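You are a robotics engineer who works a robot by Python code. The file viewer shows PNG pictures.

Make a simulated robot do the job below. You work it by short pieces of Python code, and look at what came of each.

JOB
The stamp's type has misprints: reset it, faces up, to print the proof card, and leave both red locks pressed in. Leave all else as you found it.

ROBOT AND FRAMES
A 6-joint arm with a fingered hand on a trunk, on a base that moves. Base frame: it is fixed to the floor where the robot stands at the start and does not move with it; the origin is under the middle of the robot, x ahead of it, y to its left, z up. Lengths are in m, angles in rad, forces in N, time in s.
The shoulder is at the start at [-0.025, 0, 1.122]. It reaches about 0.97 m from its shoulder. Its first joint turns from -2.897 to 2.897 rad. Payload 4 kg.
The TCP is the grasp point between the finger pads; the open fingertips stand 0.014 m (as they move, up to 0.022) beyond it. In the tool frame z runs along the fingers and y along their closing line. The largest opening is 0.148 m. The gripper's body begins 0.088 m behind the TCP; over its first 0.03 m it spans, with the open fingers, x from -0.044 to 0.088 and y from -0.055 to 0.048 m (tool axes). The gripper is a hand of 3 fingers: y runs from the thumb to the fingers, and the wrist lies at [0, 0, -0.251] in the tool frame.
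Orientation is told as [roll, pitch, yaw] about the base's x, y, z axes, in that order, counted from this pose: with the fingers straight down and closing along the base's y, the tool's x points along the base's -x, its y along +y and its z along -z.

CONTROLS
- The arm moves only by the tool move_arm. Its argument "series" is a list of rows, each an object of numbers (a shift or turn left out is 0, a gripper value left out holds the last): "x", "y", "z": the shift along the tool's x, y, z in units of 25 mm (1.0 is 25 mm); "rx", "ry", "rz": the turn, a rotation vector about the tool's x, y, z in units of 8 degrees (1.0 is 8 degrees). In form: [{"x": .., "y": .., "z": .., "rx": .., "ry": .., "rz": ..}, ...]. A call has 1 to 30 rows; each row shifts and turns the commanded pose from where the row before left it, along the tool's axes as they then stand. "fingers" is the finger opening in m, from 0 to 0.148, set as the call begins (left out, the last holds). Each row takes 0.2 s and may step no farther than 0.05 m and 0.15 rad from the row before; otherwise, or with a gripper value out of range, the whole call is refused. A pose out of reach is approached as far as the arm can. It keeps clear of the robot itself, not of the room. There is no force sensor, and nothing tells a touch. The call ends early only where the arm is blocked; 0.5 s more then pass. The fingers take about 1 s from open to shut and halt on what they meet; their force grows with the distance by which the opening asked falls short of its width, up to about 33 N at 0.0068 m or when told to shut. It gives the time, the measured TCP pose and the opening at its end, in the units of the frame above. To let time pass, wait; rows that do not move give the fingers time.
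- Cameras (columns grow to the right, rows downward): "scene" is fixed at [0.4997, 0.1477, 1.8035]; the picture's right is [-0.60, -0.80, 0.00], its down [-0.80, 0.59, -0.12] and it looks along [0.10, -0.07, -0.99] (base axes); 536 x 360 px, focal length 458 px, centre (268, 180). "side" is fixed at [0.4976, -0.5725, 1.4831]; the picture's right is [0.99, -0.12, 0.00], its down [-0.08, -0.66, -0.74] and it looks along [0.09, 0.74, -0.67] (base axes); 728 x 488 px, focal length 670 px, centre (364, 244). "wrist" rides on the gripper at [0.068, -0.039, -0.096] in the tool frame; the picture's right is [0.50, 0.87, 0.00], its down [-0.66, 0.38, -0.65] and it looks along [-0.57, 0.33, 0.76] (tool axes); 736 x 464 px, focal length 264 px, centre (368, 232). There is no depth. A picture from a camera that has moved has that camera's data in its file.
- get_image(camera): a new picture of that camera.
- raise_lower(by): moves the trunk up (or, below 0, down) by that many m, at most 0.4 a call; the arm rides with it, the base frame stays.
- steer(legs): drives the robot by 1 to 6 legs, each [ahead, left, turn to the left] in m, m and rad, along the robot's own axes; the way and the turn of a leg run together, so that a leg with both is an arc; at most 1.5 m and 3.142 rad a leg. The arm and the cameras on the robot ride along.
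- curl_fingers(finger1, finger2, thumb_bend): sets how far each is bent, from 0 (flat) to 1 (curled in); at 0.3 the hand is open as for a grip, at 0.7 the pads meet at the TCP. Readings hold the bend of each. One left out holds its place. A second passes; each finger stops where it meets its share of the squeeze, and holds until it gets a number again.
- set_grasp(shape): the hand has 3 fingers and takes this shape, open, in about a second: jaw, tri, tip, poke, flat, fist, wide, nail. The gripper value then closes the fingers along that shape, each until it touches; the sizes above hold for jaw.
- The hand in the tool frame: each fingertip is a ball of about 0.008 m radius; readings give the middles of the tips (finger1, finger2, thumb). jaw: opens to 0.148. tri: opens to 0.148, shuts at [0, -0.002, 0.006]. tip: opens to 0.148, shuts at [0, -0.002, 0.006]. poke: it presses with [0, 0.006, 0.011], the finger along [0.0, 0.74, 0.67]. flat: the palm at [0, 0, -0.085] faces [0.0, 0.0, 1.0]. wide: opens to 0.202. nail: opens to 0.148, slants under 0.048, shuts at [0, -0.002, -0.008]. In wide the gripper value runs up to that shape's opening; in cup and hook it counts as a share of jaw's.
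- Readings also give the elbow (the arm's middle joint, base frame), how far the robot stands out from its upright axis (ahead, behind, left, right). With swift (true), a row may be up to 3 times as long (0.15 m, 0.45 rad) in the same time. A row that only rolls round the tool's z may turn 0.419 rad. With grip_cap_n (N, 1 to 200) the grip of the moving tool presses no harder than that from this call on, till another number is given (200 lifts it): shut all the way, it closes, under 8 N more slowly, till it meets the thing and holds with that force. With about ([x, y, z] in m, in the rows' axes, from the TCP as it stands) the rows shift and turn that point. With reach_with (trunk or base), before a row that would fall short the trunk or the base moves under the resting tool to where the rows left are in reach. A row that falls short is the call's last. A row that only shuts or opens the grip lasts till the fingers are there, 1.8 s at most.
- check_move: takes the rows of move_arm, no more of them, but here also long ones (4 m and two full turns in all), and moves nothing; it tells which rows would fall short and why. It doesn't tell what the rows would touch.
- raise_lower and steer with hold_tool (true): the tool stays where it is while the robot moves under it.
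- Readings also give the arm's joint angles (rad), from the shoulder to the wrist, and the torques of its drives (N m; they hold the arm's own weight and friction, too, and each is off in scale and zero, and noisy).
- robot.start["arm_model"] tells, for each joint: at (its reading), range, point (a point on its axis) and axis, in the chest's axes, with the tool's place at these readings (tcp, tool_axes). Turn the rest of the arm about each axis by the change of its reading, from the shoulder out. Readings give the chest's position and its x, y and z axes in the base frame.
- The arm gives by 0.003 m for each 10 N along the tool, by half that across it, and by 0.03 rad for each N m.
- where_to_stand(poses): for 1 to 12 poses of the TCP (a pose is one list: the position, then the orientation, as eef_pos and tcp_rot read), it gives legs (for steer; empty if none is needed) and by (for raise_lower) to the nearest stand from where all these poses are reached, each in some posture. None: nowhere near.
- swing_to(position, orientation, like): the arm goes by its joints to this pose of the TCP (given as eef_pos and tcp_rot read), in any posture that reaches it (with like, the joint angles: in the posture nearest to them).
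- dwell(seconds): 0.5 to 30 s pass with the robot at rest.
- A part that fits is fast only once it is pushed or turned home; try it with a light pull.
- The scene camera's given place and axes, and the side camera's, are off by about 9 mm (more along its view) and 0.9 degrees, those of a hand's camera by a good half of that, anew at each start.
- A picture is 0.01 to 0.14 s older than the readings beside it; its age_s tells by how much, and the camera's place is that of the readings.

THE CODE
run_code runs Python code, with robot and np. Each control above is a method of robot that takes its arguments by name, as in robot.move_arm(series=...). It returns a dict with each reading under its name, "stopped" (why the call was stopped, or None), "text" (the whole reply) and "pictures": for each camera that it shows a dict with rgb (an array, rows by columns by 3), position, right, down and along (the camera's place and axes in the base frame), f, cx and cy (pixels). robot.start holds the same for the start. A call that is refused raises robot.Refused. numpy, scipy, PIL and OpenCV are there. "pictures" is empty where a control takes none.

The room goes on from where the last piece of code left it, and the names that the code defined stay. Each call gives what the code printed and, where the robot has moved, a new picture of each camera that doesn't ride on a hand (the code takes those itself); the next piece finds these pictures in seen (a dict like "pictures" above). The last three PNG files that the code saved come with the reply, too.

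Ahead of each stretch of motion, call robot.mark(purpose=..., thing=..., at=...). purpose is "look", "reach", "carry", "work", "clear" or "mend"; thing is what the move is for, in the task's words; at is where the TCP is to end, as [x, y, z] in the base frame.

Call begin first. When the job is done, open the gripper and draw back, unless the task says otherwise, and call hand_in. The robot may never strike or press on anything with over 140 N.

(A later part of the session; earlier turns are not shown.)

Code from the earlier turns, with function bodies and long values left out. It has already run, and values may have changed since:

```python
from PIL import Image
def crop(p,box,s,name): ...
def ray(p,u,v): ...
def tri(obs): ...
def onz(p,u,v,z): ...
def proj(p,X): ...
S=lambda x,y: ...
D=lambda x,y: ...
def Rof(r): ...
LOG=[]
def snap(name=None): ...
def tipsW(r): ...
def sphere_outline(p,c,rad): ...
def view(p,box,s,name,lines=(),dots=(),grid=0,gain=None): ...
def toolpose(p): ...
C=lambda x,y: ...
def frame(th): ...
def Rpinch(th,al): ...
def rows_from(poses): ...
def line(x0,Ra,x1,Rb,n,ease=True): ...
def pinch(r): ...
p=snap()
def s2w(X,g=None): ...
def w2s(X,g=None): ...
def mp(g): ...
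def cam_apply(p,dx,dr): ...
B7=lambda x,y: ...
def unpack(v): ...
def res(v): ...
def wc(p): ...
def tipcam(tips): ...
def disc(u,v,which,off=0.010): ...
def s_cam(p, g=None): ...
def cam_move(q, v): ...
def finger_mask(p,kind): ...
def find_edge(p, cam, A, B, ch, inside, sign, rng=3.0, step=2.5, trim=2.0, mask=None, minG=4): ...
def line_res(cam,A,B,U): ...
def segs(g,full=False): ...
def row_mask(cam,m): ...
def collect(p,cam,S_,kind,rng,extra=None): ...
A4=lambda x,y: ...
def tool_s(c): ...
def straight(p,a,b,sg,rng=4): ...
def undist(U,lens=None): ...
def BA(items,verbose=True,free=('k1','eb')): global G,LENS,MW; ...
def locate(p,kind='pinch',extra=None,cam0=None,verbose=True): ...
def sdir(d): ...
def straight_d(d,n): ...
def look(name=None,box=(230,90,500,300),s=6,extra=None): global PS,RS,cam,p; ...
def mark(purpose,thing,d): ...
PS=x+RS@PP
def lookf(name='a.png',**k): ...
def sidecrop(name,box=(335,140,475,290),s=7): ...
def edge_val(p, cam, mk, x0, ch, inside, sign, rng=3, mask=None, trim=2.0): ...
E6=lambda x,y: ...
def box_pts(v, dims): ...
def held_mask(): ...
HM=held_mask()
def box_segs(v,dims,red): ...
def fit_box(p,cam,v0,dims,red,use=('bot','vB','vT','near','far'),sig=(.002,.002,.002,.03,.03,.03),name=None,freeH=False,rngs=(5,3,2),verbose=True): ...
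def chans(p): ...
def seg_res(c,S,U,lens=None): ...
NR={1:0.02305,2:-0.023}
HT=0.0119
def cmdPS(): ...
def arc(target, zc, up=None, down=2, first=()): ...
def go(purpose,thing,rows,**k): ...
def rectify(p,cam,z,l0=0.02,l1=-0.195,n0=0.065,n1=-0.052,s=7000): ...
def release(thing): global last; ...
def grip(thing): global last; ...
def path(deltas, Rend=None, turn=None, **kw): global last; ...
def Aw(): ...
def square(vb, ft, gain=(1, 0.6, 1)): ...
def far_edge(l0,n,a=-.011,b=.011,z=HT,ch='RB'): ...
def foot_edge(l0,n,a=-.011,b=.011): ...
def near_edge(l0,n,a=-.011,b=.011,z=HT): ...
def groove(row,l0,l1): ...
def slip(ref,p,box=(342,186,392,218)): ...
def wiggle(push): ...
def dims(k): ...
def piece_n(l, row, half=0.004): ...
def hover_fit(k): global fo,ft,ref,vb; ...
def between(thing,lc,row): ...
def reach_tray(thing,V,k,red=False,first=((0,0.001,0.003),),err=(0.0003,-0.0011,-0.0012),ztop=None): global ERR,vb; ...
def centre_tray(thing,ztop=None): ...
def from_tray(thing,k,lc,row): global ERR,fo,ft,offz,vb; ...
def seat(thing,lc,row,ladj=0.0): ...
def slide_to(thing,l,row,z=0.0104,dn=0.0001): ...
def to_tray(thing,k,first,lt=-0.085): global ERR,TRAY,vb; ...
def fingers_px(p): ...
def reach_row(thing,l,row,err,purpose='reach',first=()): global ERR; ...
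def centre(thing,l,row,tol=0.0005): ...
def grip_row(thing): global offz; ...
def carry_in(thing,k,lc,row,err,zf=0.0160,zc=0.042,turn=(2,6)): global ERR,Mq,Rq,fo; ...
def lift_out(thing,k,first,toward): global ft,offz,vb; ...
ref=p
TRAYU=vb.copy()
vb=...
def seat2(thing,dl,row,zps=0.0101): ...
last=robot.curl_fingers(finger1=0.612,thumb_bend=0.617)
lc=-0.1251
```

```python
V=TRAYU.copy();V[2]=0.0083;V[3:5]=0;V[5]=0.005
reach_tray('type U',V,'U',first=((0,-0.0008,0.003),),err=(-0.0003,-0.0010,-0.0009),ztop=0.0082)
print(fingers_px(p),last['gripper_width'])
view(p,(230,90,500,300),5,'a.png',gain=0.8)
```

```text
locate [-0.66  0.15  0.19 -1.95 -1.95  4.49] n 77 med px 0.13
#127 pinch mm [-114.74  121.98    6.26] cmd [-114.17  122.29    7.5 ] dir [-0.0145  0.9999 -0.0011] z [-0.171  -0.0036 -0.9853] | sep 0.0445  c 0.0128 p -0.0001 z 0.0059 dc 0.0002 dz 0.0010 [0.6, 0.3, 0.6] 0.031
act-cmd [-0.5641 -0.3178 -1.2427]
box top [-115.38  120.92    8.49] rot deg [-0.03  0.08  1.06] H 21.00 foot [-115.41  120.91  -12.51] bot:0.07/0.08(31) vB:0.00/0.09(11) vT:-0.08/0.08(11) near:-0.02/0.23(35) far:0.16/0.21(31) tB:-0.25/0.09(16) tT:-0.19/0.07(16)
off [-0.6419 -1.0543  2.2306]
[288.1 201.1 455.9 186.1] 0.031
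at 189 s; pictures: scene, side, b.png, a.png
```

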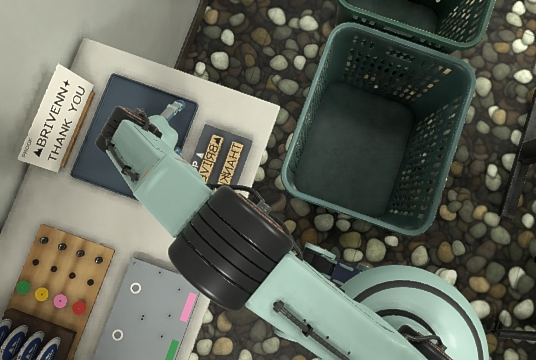

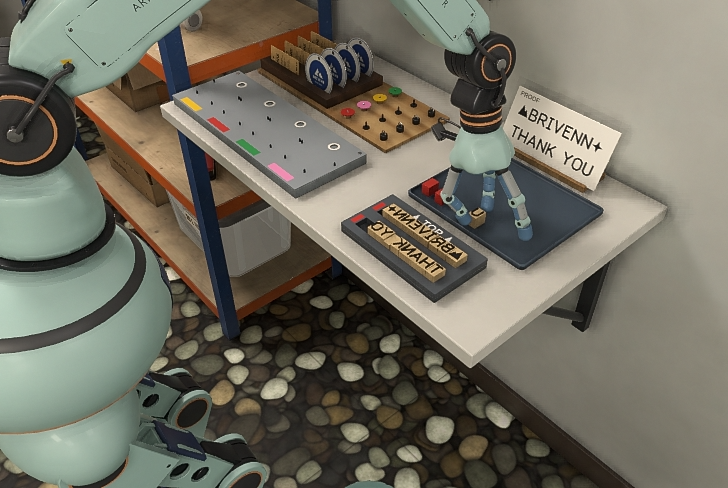

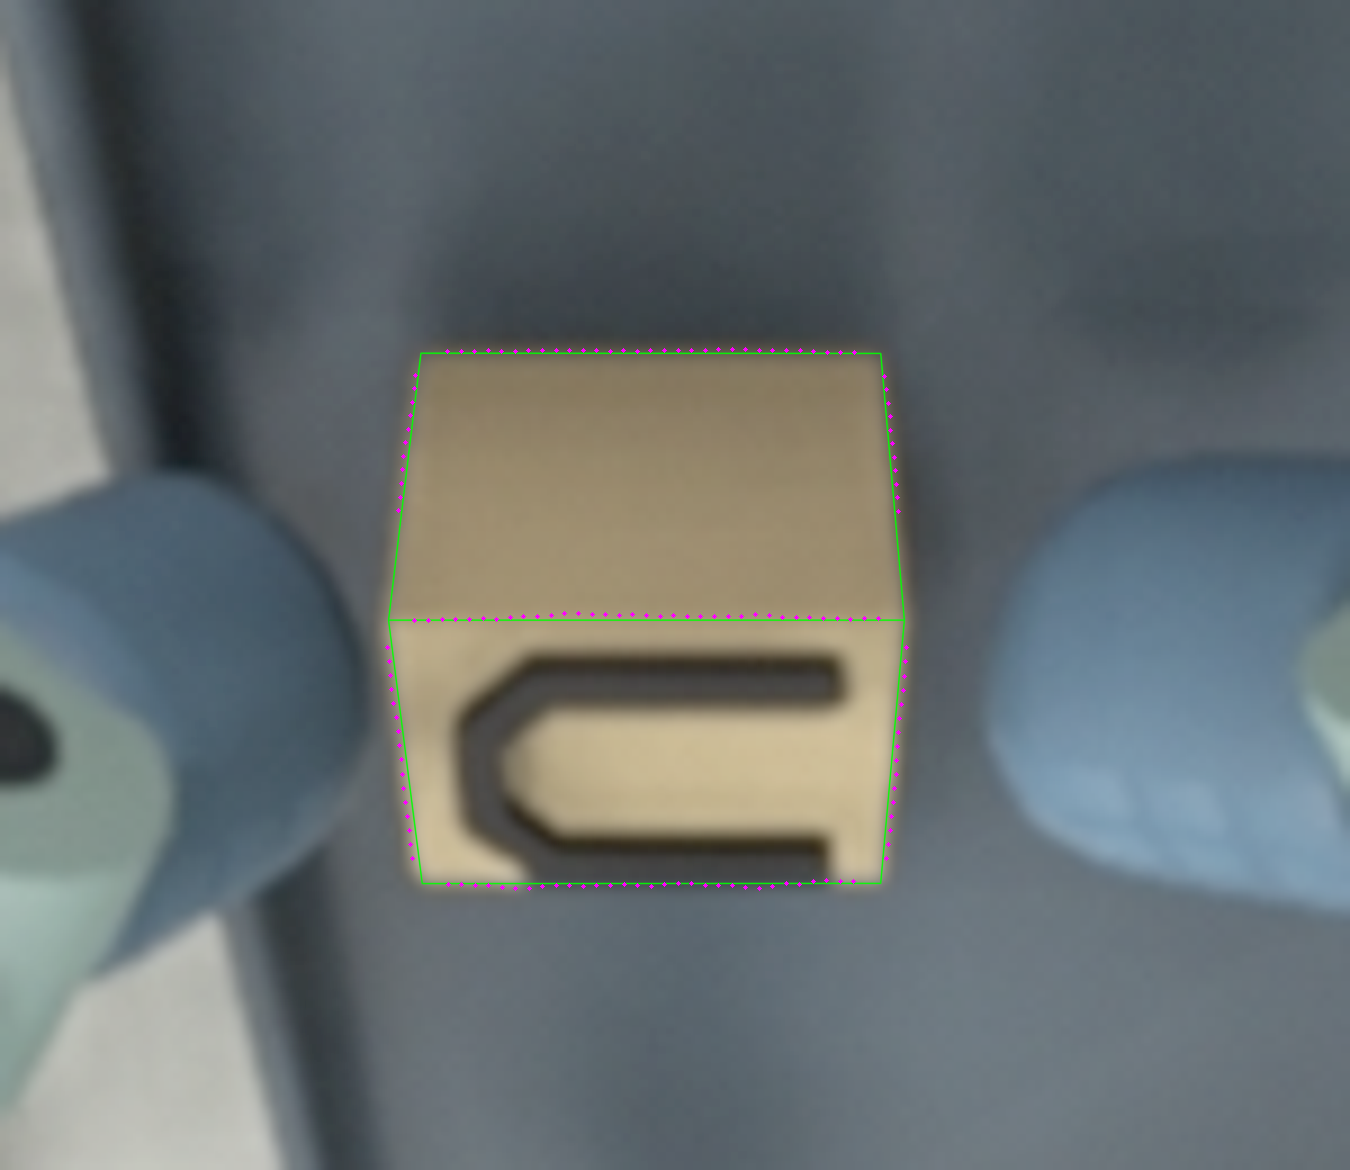

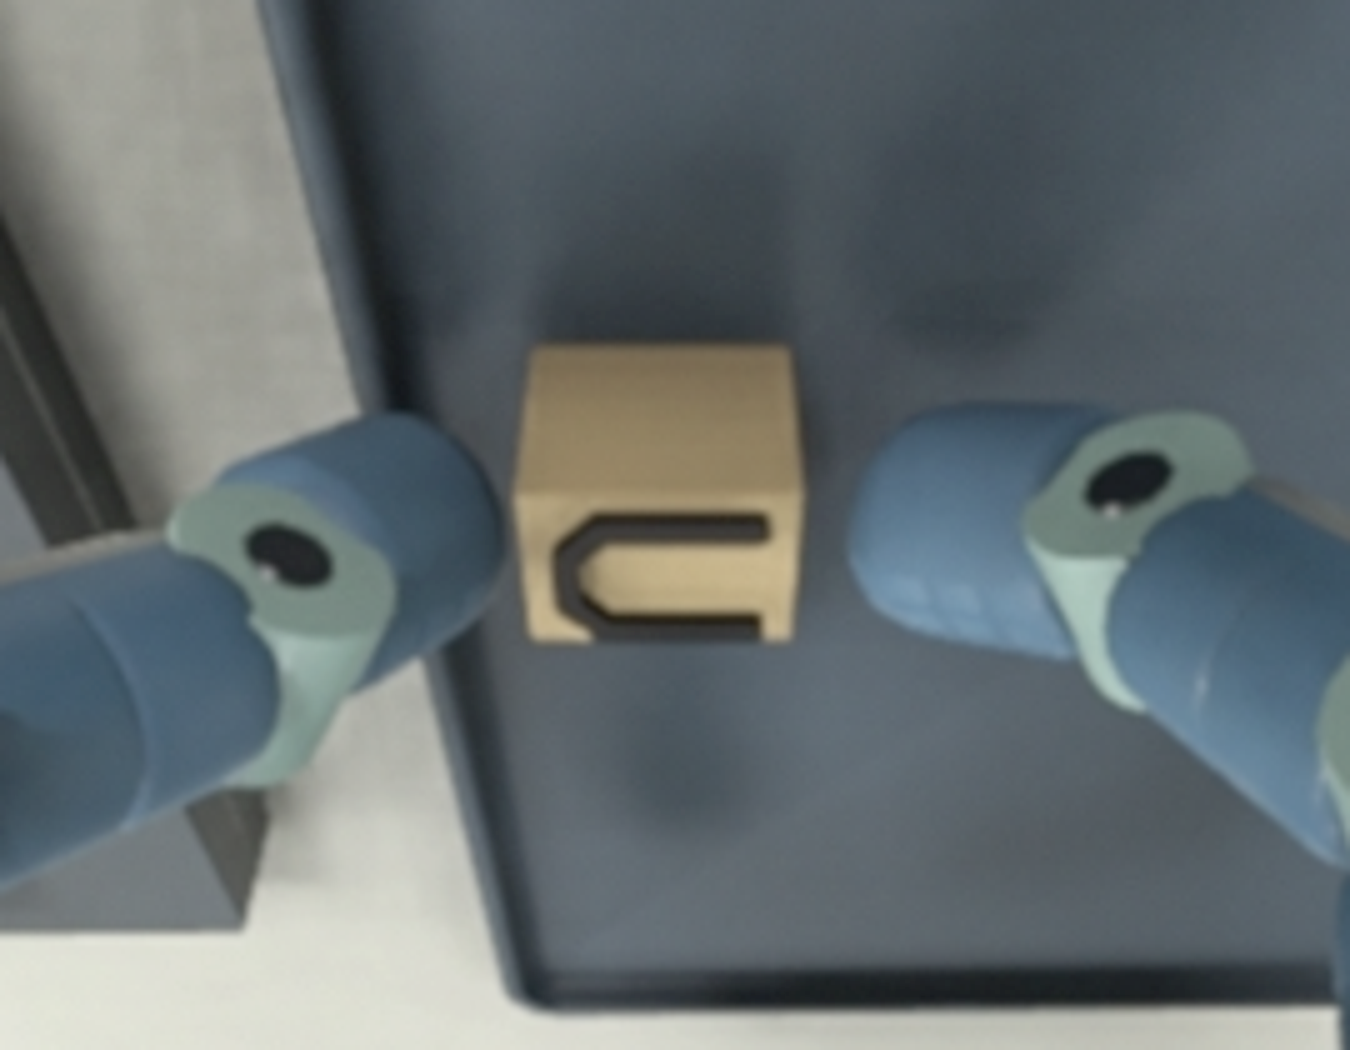

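```python
go('reach','type U',[np.array([0.0003,-0.0011,0.0002])])
yaw=vb[5]
grip('type U');look(extra=HM);offz=0.0080-PS[2]
print(fingers_px(p),last['gripper_width'],offz)
vb,ft=fit_box(p,cam,np.r_[vb[0]-0.002,PS[1],0.0080,0,0,yaw],dims('U'),False,sig=(.002,.002,.00015,.05,.05,.05),use=('bot','vB','vT','near'),name='b.png');print('off',(vb[:3]-PS)*1000)
```

```text
locate [-1.15  0.15  0.1  -0.88 -2.1   5.54] n 75 med px 0.15
#128 pinch mm [-115.09  120.95    6.74] cmd [-113.87  121.19    7.7 ] dir [-0.0155  0.9999  0.0005] z [-0.1695 -0.0021 -0.9855] | sep 0.0363  c 0.0105 p 0.0007 z 0.0067 dc -0.0003 dz 0.0000 [0.63, 0.3, 0.64] 0.0217
[302.9 205.9 442.9 193.7] 0.0217 0.0012643544346043981
box top [-117.78  121.82    8.27] rot deg [2.15 0.31 3.13] H 21.00 foot [-117.92  122.6   -12.72] bot:0.03/0.08(30) vB:-0.26/0.11(10) vT:-0.23/0.04(10) near:0.04/0.49(22)
off [-2.6978  0.8642  1.5317]
at 191 s; pictures: scene, side, b.png
```

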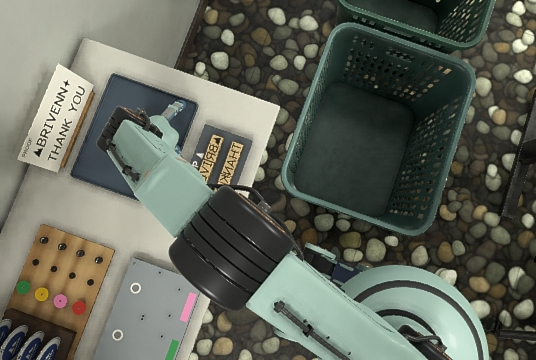

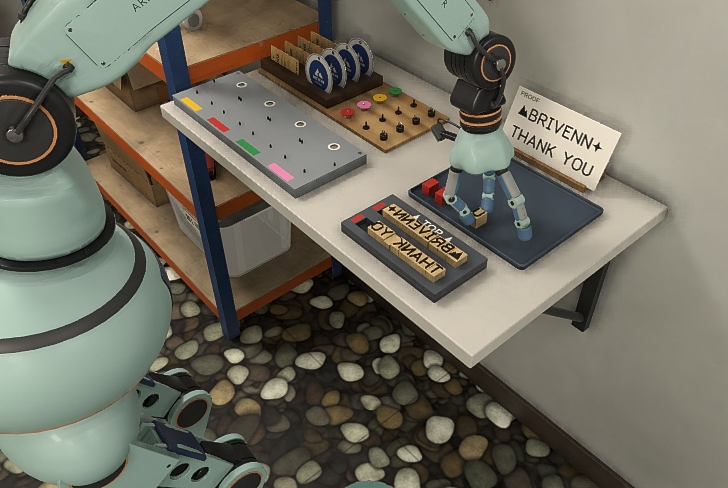

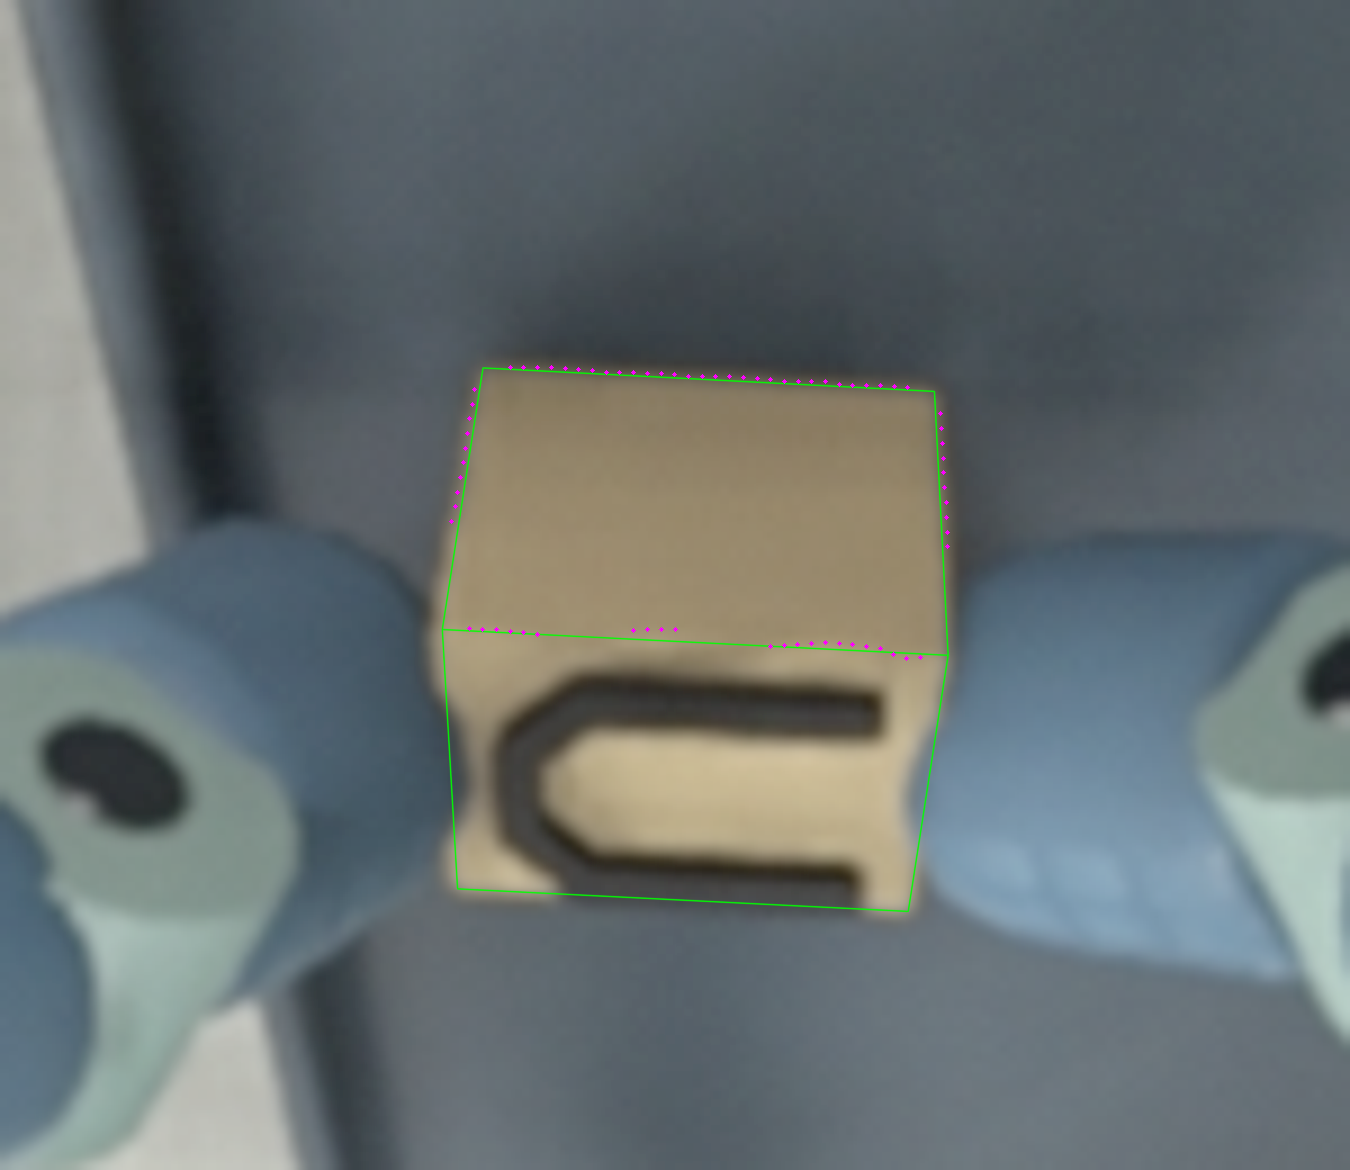

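```python
Rq,fo,Mq=square(vb,ft,gain=(0.75,0.6,1));ERR=np.array([0.0007,-0.0006,-0.0006])
go('carry','type U',arc(np.array([-0.0163,NR[2],0.0040])-fo,0.041,down=3),Rend=Rq,turn=(2,7))
hover_fit('U')
Image.fromarray(rectify(p,cam,HT,n0=0.045,n1=-0.042)).save('c.png')
```

```text
locate [-0.56  0.55 -0.71 -0.1  -1.31 -0.97] n 198 med px 0.07
#129 pinch mm [-14.39 -23.35  23.55] cmd [-14.31 -23.65  24.1 ] dir [ 0.05    0.9983 -0.0296] z [-0.1706 -0.0207 -0.9851] | sep 0.0363  c 0.0105 p 0.0007 z 0.0067 dc -0.0003 dz 0.0000 [0.63, 0.3, 0.64] 0.0214
box top [-16.26 -22.57  25.38] rot deg [ 0.09  1.5  -0.5 ] H 21.00 foot [-16.81 -22.54   4.39] bot:0.06/0.10(30) vB:-0.24/0.08(10) vT:-0.27/0.09(10) near:-0.06/0.33(15)
act-cmd [-0.0767  0.2983 -0.554 ] foot pred [-17.0767 -22.1017   4.046 ]
at 194 s; pictures: scene, side, b.png, c.png
```

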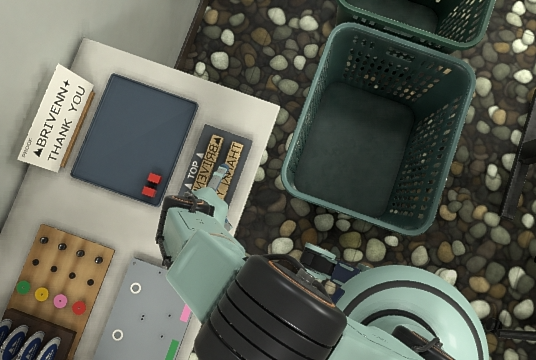

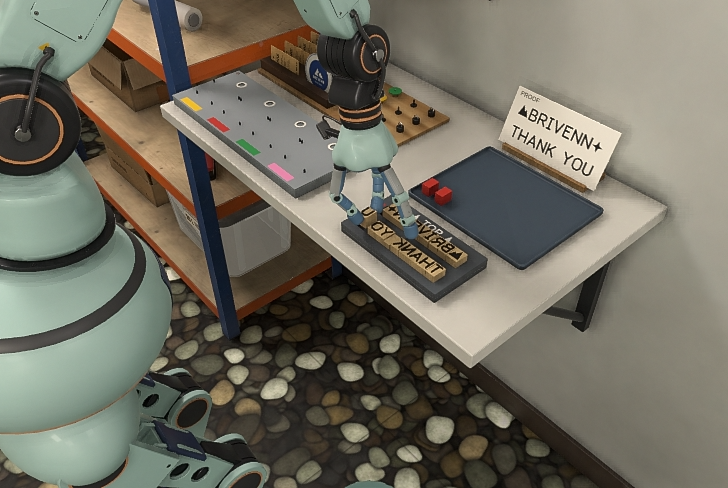

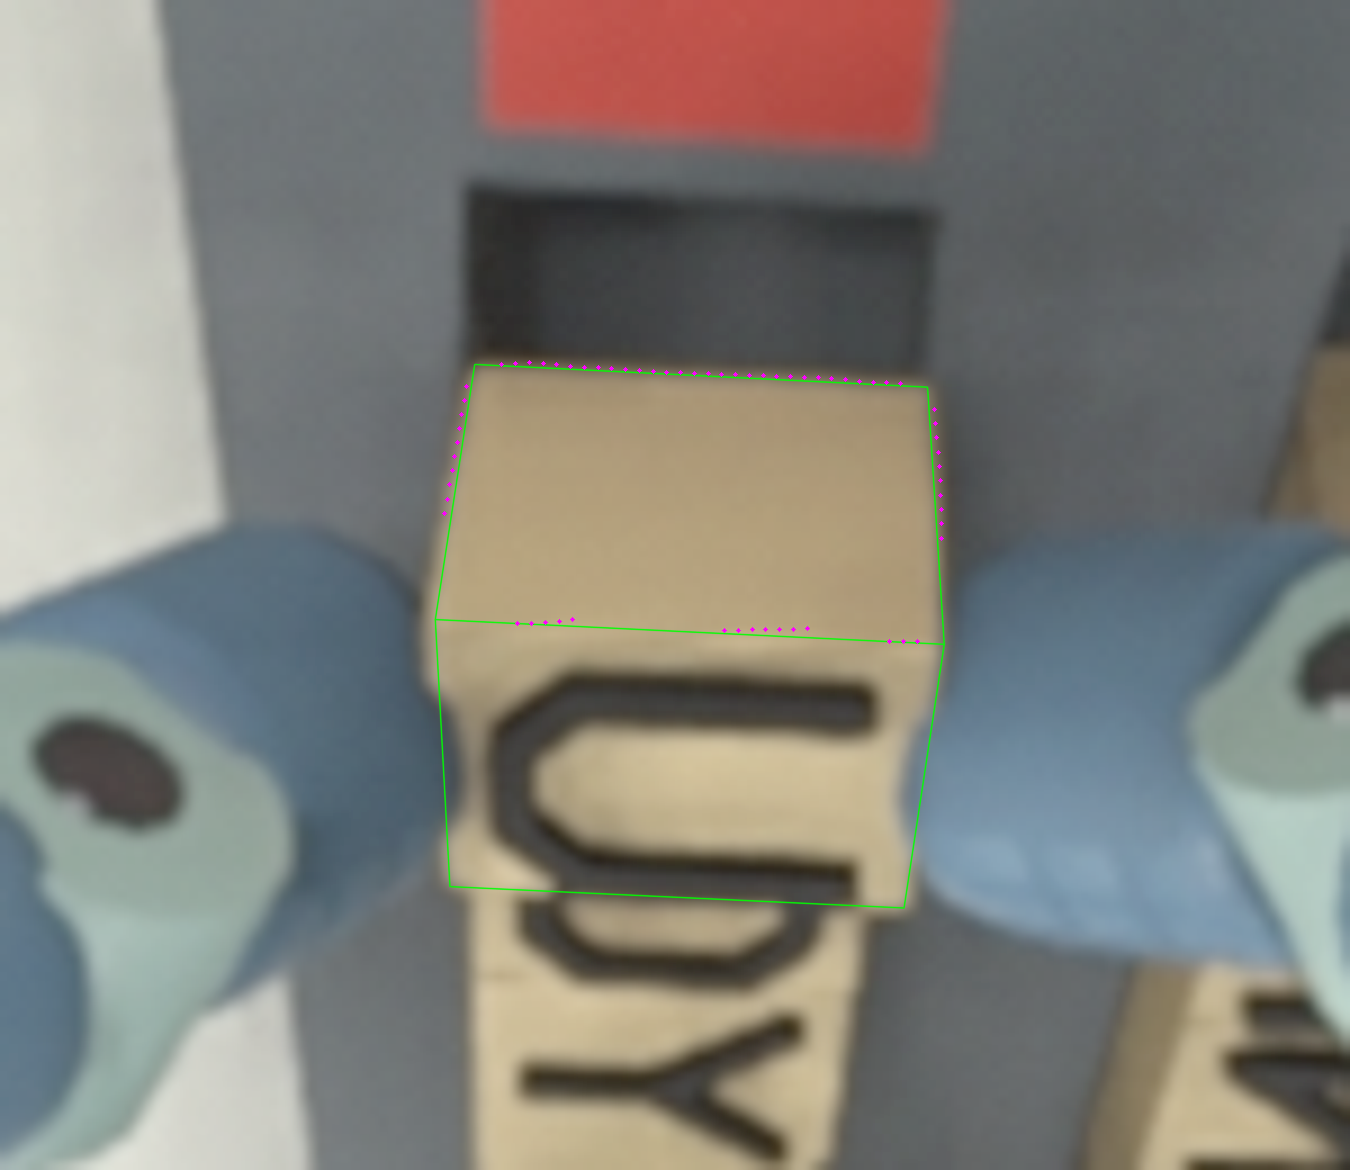

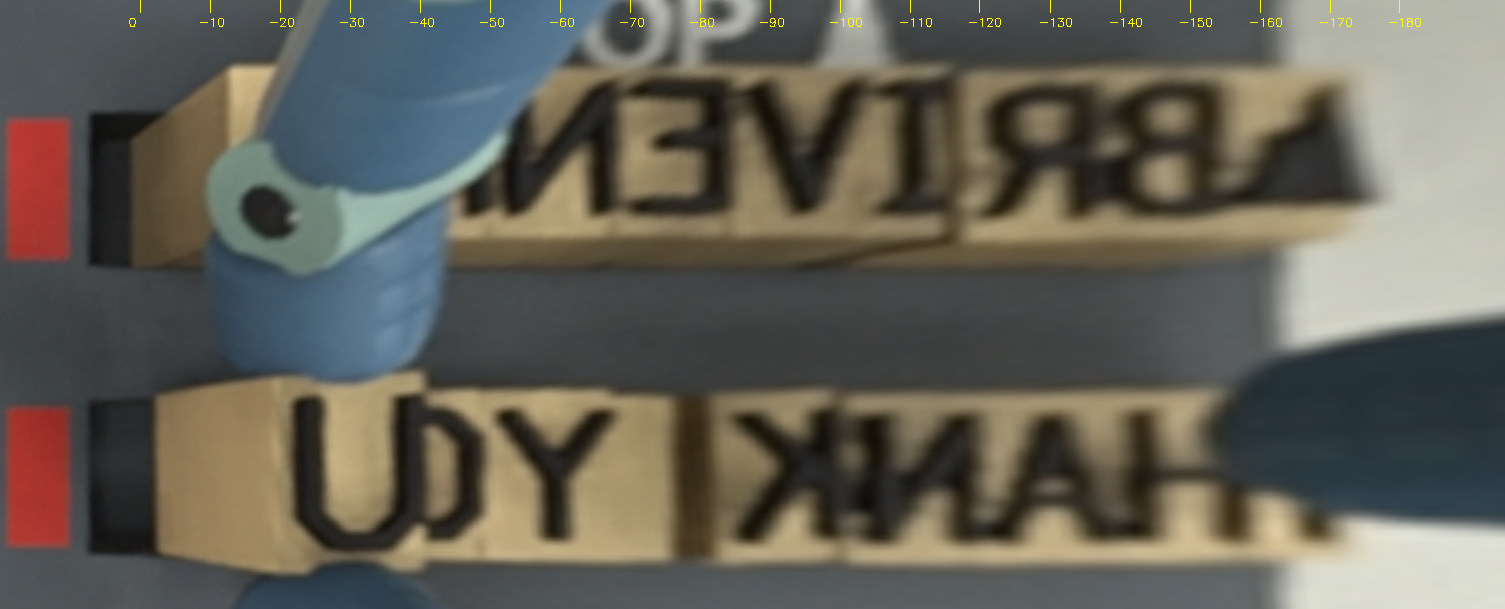

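```python
fo=ft-PS;fo[2]-=0.0003
go('carry','type U',[np.array([-0.0002,-0.0003,-0.0012]),np.array([-0.0004,-0.0003,-0.0028])])
look(extra=HM);print('act-cmd',(PS-cmdPS())*1000,'foot pred',(PS+fo)*1000);slip(ref,p)
view(p,(290,120,440,250),9,'b.png',gain=0.7)
```

```text
locate [-0.72 -0.83  0.6  -0.82  0.11  0.97] n 201 med px 0.07
#130 pinch mm [-14.66 -24.    20.14] cmd [-14.71 -23.95  21.3 ] dir [ 0.0494  0.9983 -0.0293] z [-0.1704 -0.0205 -0.9852] | sep 0.0363  c 0.0105 p 0.0007 z 0.0067 dc -0.0003 dz 0.0000 [0.63, 0.3, 0.64] 0.0214
act-cmd [ 0.0452 -0.0509 -1.1595] foot pred [-17.0852 -23.1865   0.6861]
slip px [-0.01 -0.  ] deg -0.07 cc 0.999
at 195 s; pictures: scene, side, b.png
```

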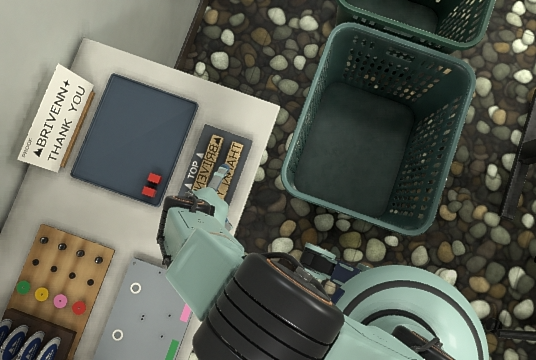

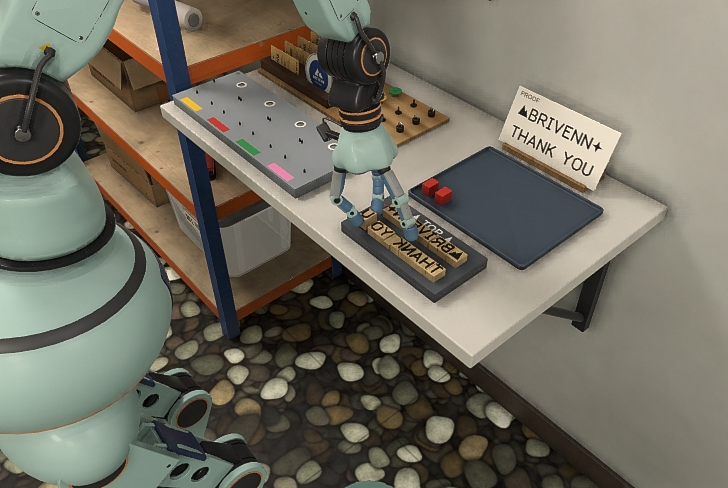

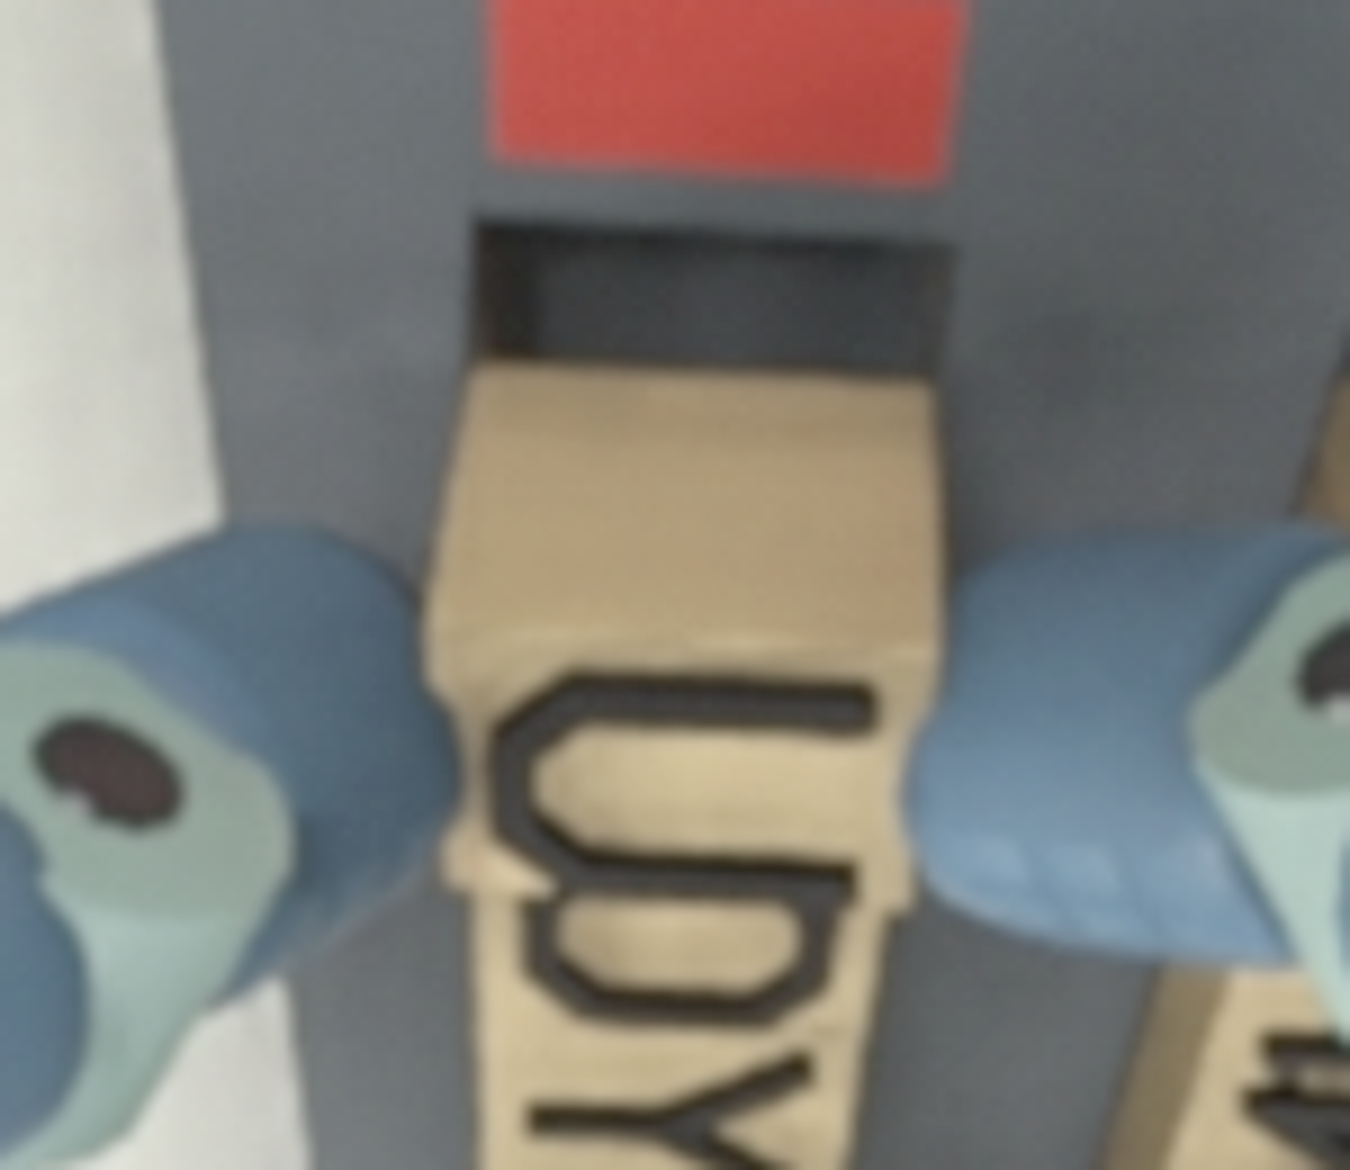

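```python
go('carry','type U',[np.array(r)/1000 for r in [(0,0.2,-2.5),(-0.5,0.2,-6.5),(-2,0.2,-8.8),(-4.5,0.2,-9.0),(-7,0.2,-9.0),(-8.8,0.2,-9.0),(-9.7,0.2,-9.1)]])
look(extra=HM);print('act-cmd',(PS-cmdPS())*1000,'foot pred',(PS+fo)*1000,fingers_px(p));slip(ref,p)
view(p,(230,90,500,300),5,'a.png',gain=0.8)
Image.fromarray(rectify(p,cam,HT,n0=0.045,n1=-0.042)).save('c.png')
print(foot_edge(-0.0168,NR[2],a=-.009,b=.009),near_edge(-0.0168,NR[2]))
sidecrop('b.png')
```

```text
locate [ 0.23 -0.27 -0.67  0.33 -0.61 -1.66] n 230 med px 0.09
#131 pinch mm [-23.7  -23.38  11.25] cmd [-24.41 -23.75  12.2 ] dir [ 0.0499  0.9983 -0.0298] z [-0.1702 -0.0209 -0.9852] | sep 0.0363  c 0.0105 p 0.0007 z 0.0067 dc -0.0003 dz 0.0000 [0.63, 0.3, 0.64] 0.0213
act-cmd [ 0.7085  0.3765 -0.9541] foot pred [-26.1219 -22.5592  -8.2085] [302.  205.6 442.  192.6]
slip px [-0.28 -0.15] deg -0.40 cc 0.987
(np.float64(-17.15), 24) (np.float64(-17.7), 19)
at 196 s; pictures: scene, side, a.png, c.png, b.png
```

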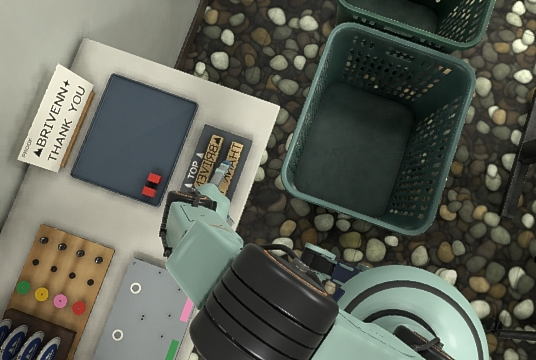

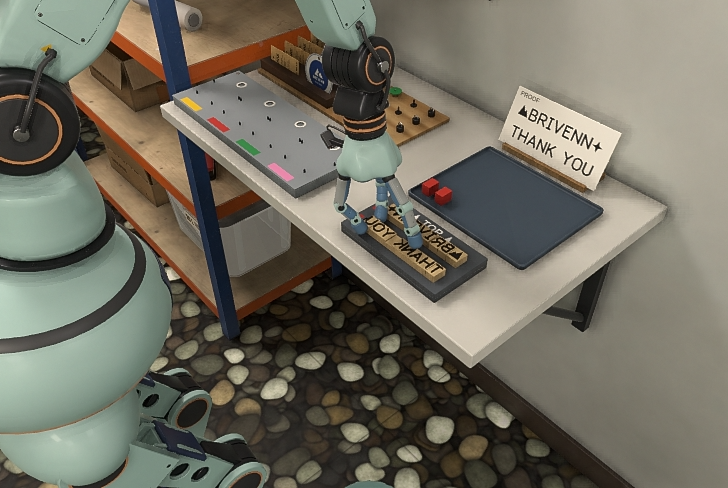

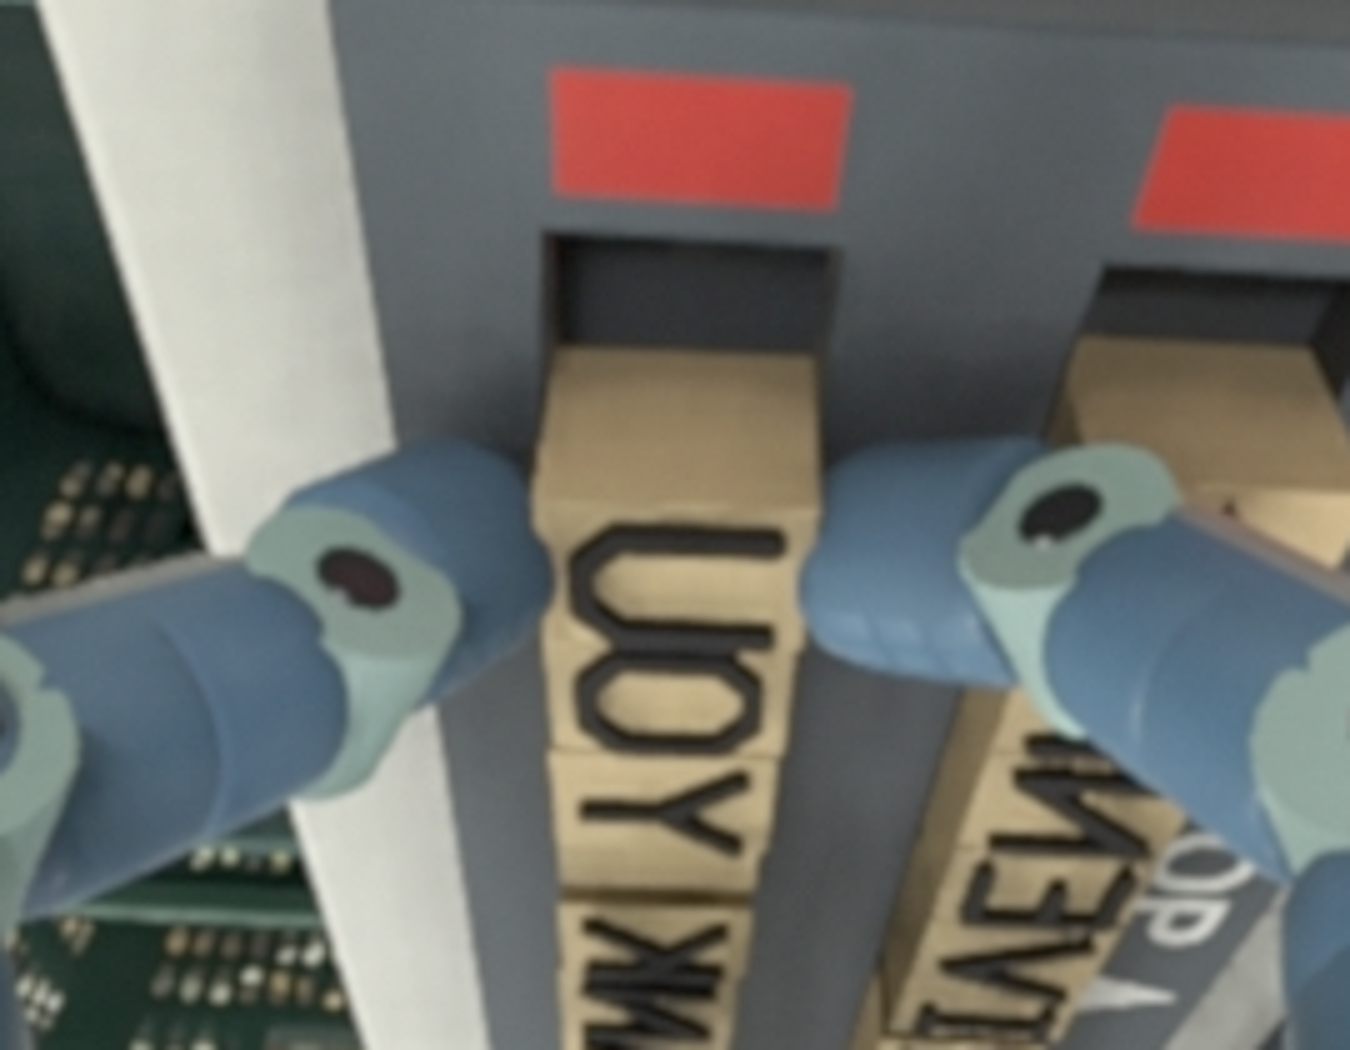

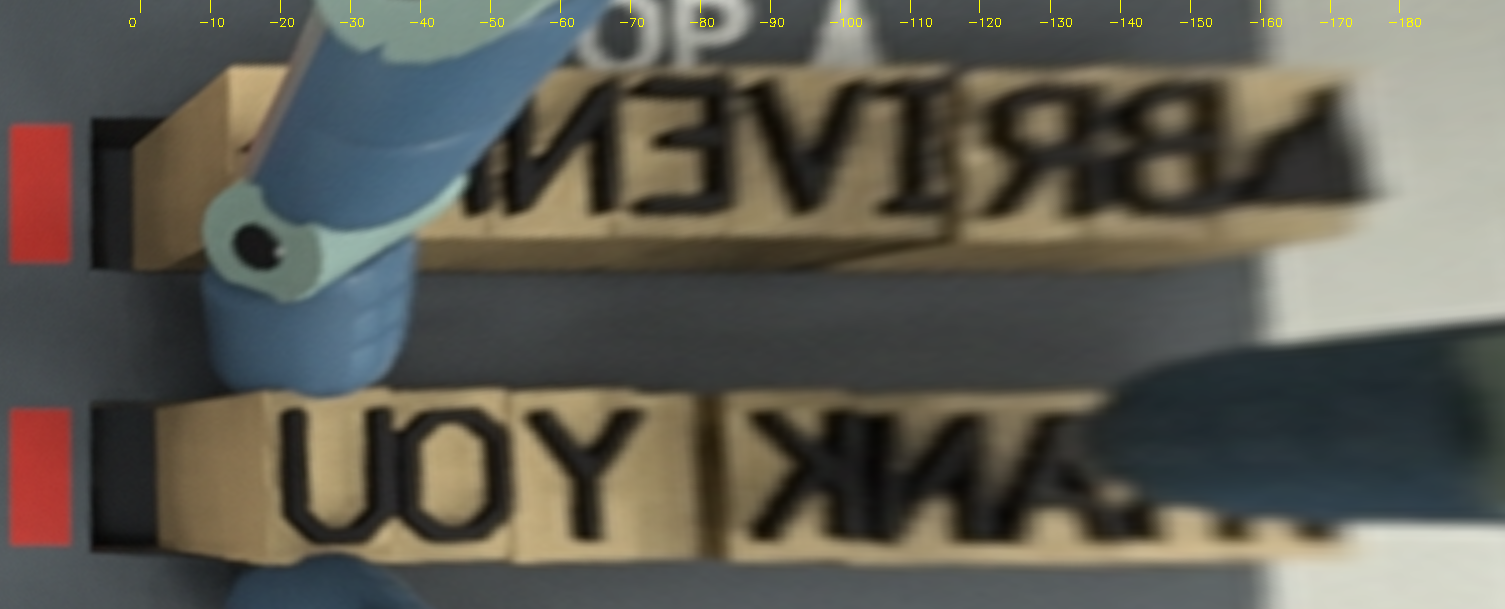

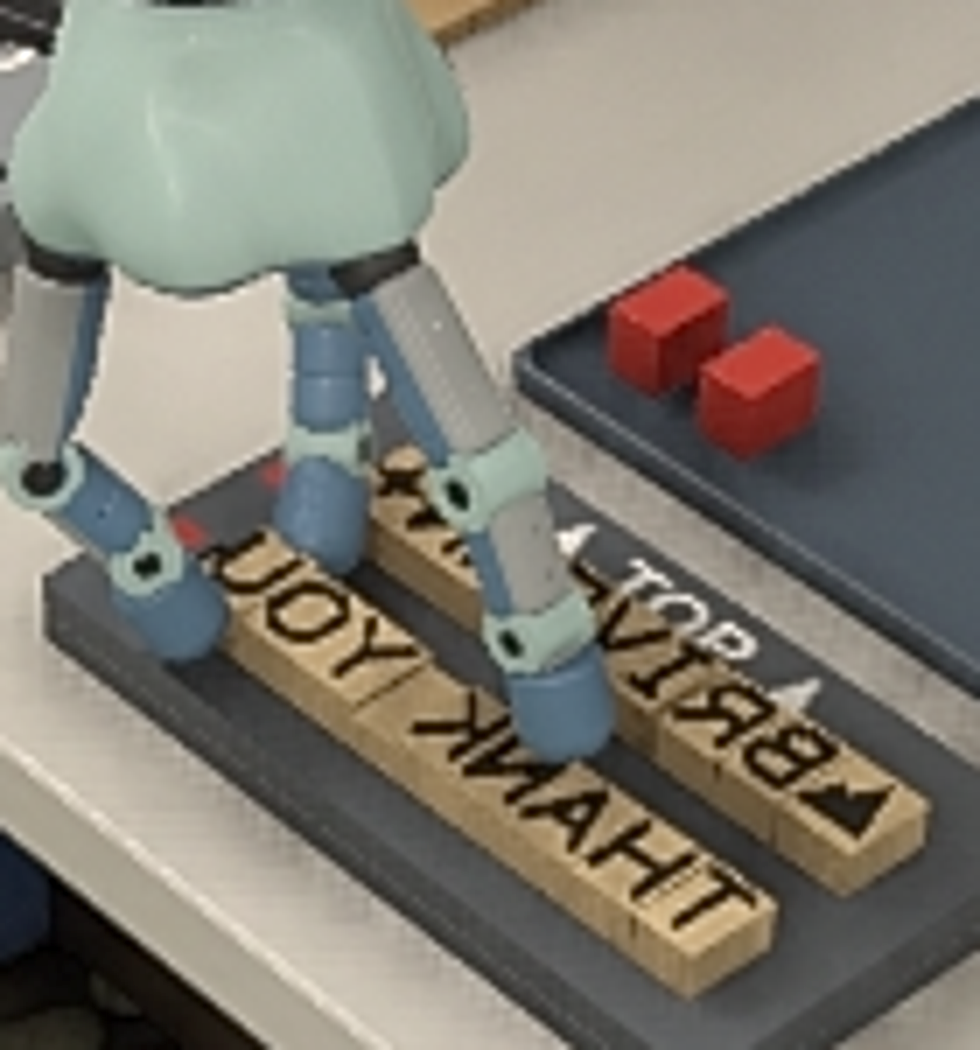

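```python
go('carry','type U',[np.array([-0.0012,-0.0002,-0.0002]),np.array([-0.0019,-0.0003,-0.0007])])
look(extra=HM);print('act-cmd',(PS-cmdPS())*1000,'foot pred',(PS+fo)*1000,fingers_px(p));slip(ref,p)
print(foot_edge(-0.0170,NR[2],a=-.009,b=.009),near_edge(-0.0170,NR[2]))
release('type U');look(extra=HM);print(fingers_px(p))
view(p,(230,90,500,300),5,'a.png',gain=0.8)
Image.fromarray(rectify(p,cam,HT,n0=0.045,n1=-0.042)).save('c.png')
print(foot_edge(-0.0165,NR[2],a=-.009,b=.009),near_edge(-0.0165,NR[2]))
sidecrop('b.png')
```

```text
locate [ 0.6  -0.84  0.08  1.51  0.27 -1.72] n 233 med px 0.08
#132 pinch mm [-25.17 -23.89  11.23] cmd [-26.31 -24.05  11.5 ] dir [ 0.0496  0.9983 -0.029 ] z [-0.1705 -0.0202 -0.9852] | sep 0.0363  c 0.0105 p 0.0007 z 0.0067 dc -0.0003 dz 0.0000 [0.63, 0.3, 0.64] 0.0214
act-cmd [ 1.1426  0.1573 -0.2752] foot pred [-27.5878 -23.0784  -8.2296] [302.  205.7 442.1 192.6]
slip px [-0.26 -0.31] deg -0.12 cc 0.989
(np.float64(-18.8), 24) (np.float64(-19.12), 19)
locate [ 0.11  0.05  0.41  1.2   0.03 -1.62] n 234 med px 0.09
#133 pinch mm [-25.86 -23.75  10.84] cmd [-26.31 -24.05  11.5 ] dir [ 0.0497  0.9983 -0.029 ] z [-0.1702 -0.0201 -0.9852] | sep 0.0437  c 0.0117 p -0.0027 z 0.0063 dc -0.0053 dz 0.0015 [0.62, 0.3, 0.59] 0.0292
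[284.5 199.4 442.4 194.3]
(np.float64(-16.84), 25) (np.float64(-16.56), 26)
at 198 s; pictures: scene, side, a.png, c.png, b.png
```

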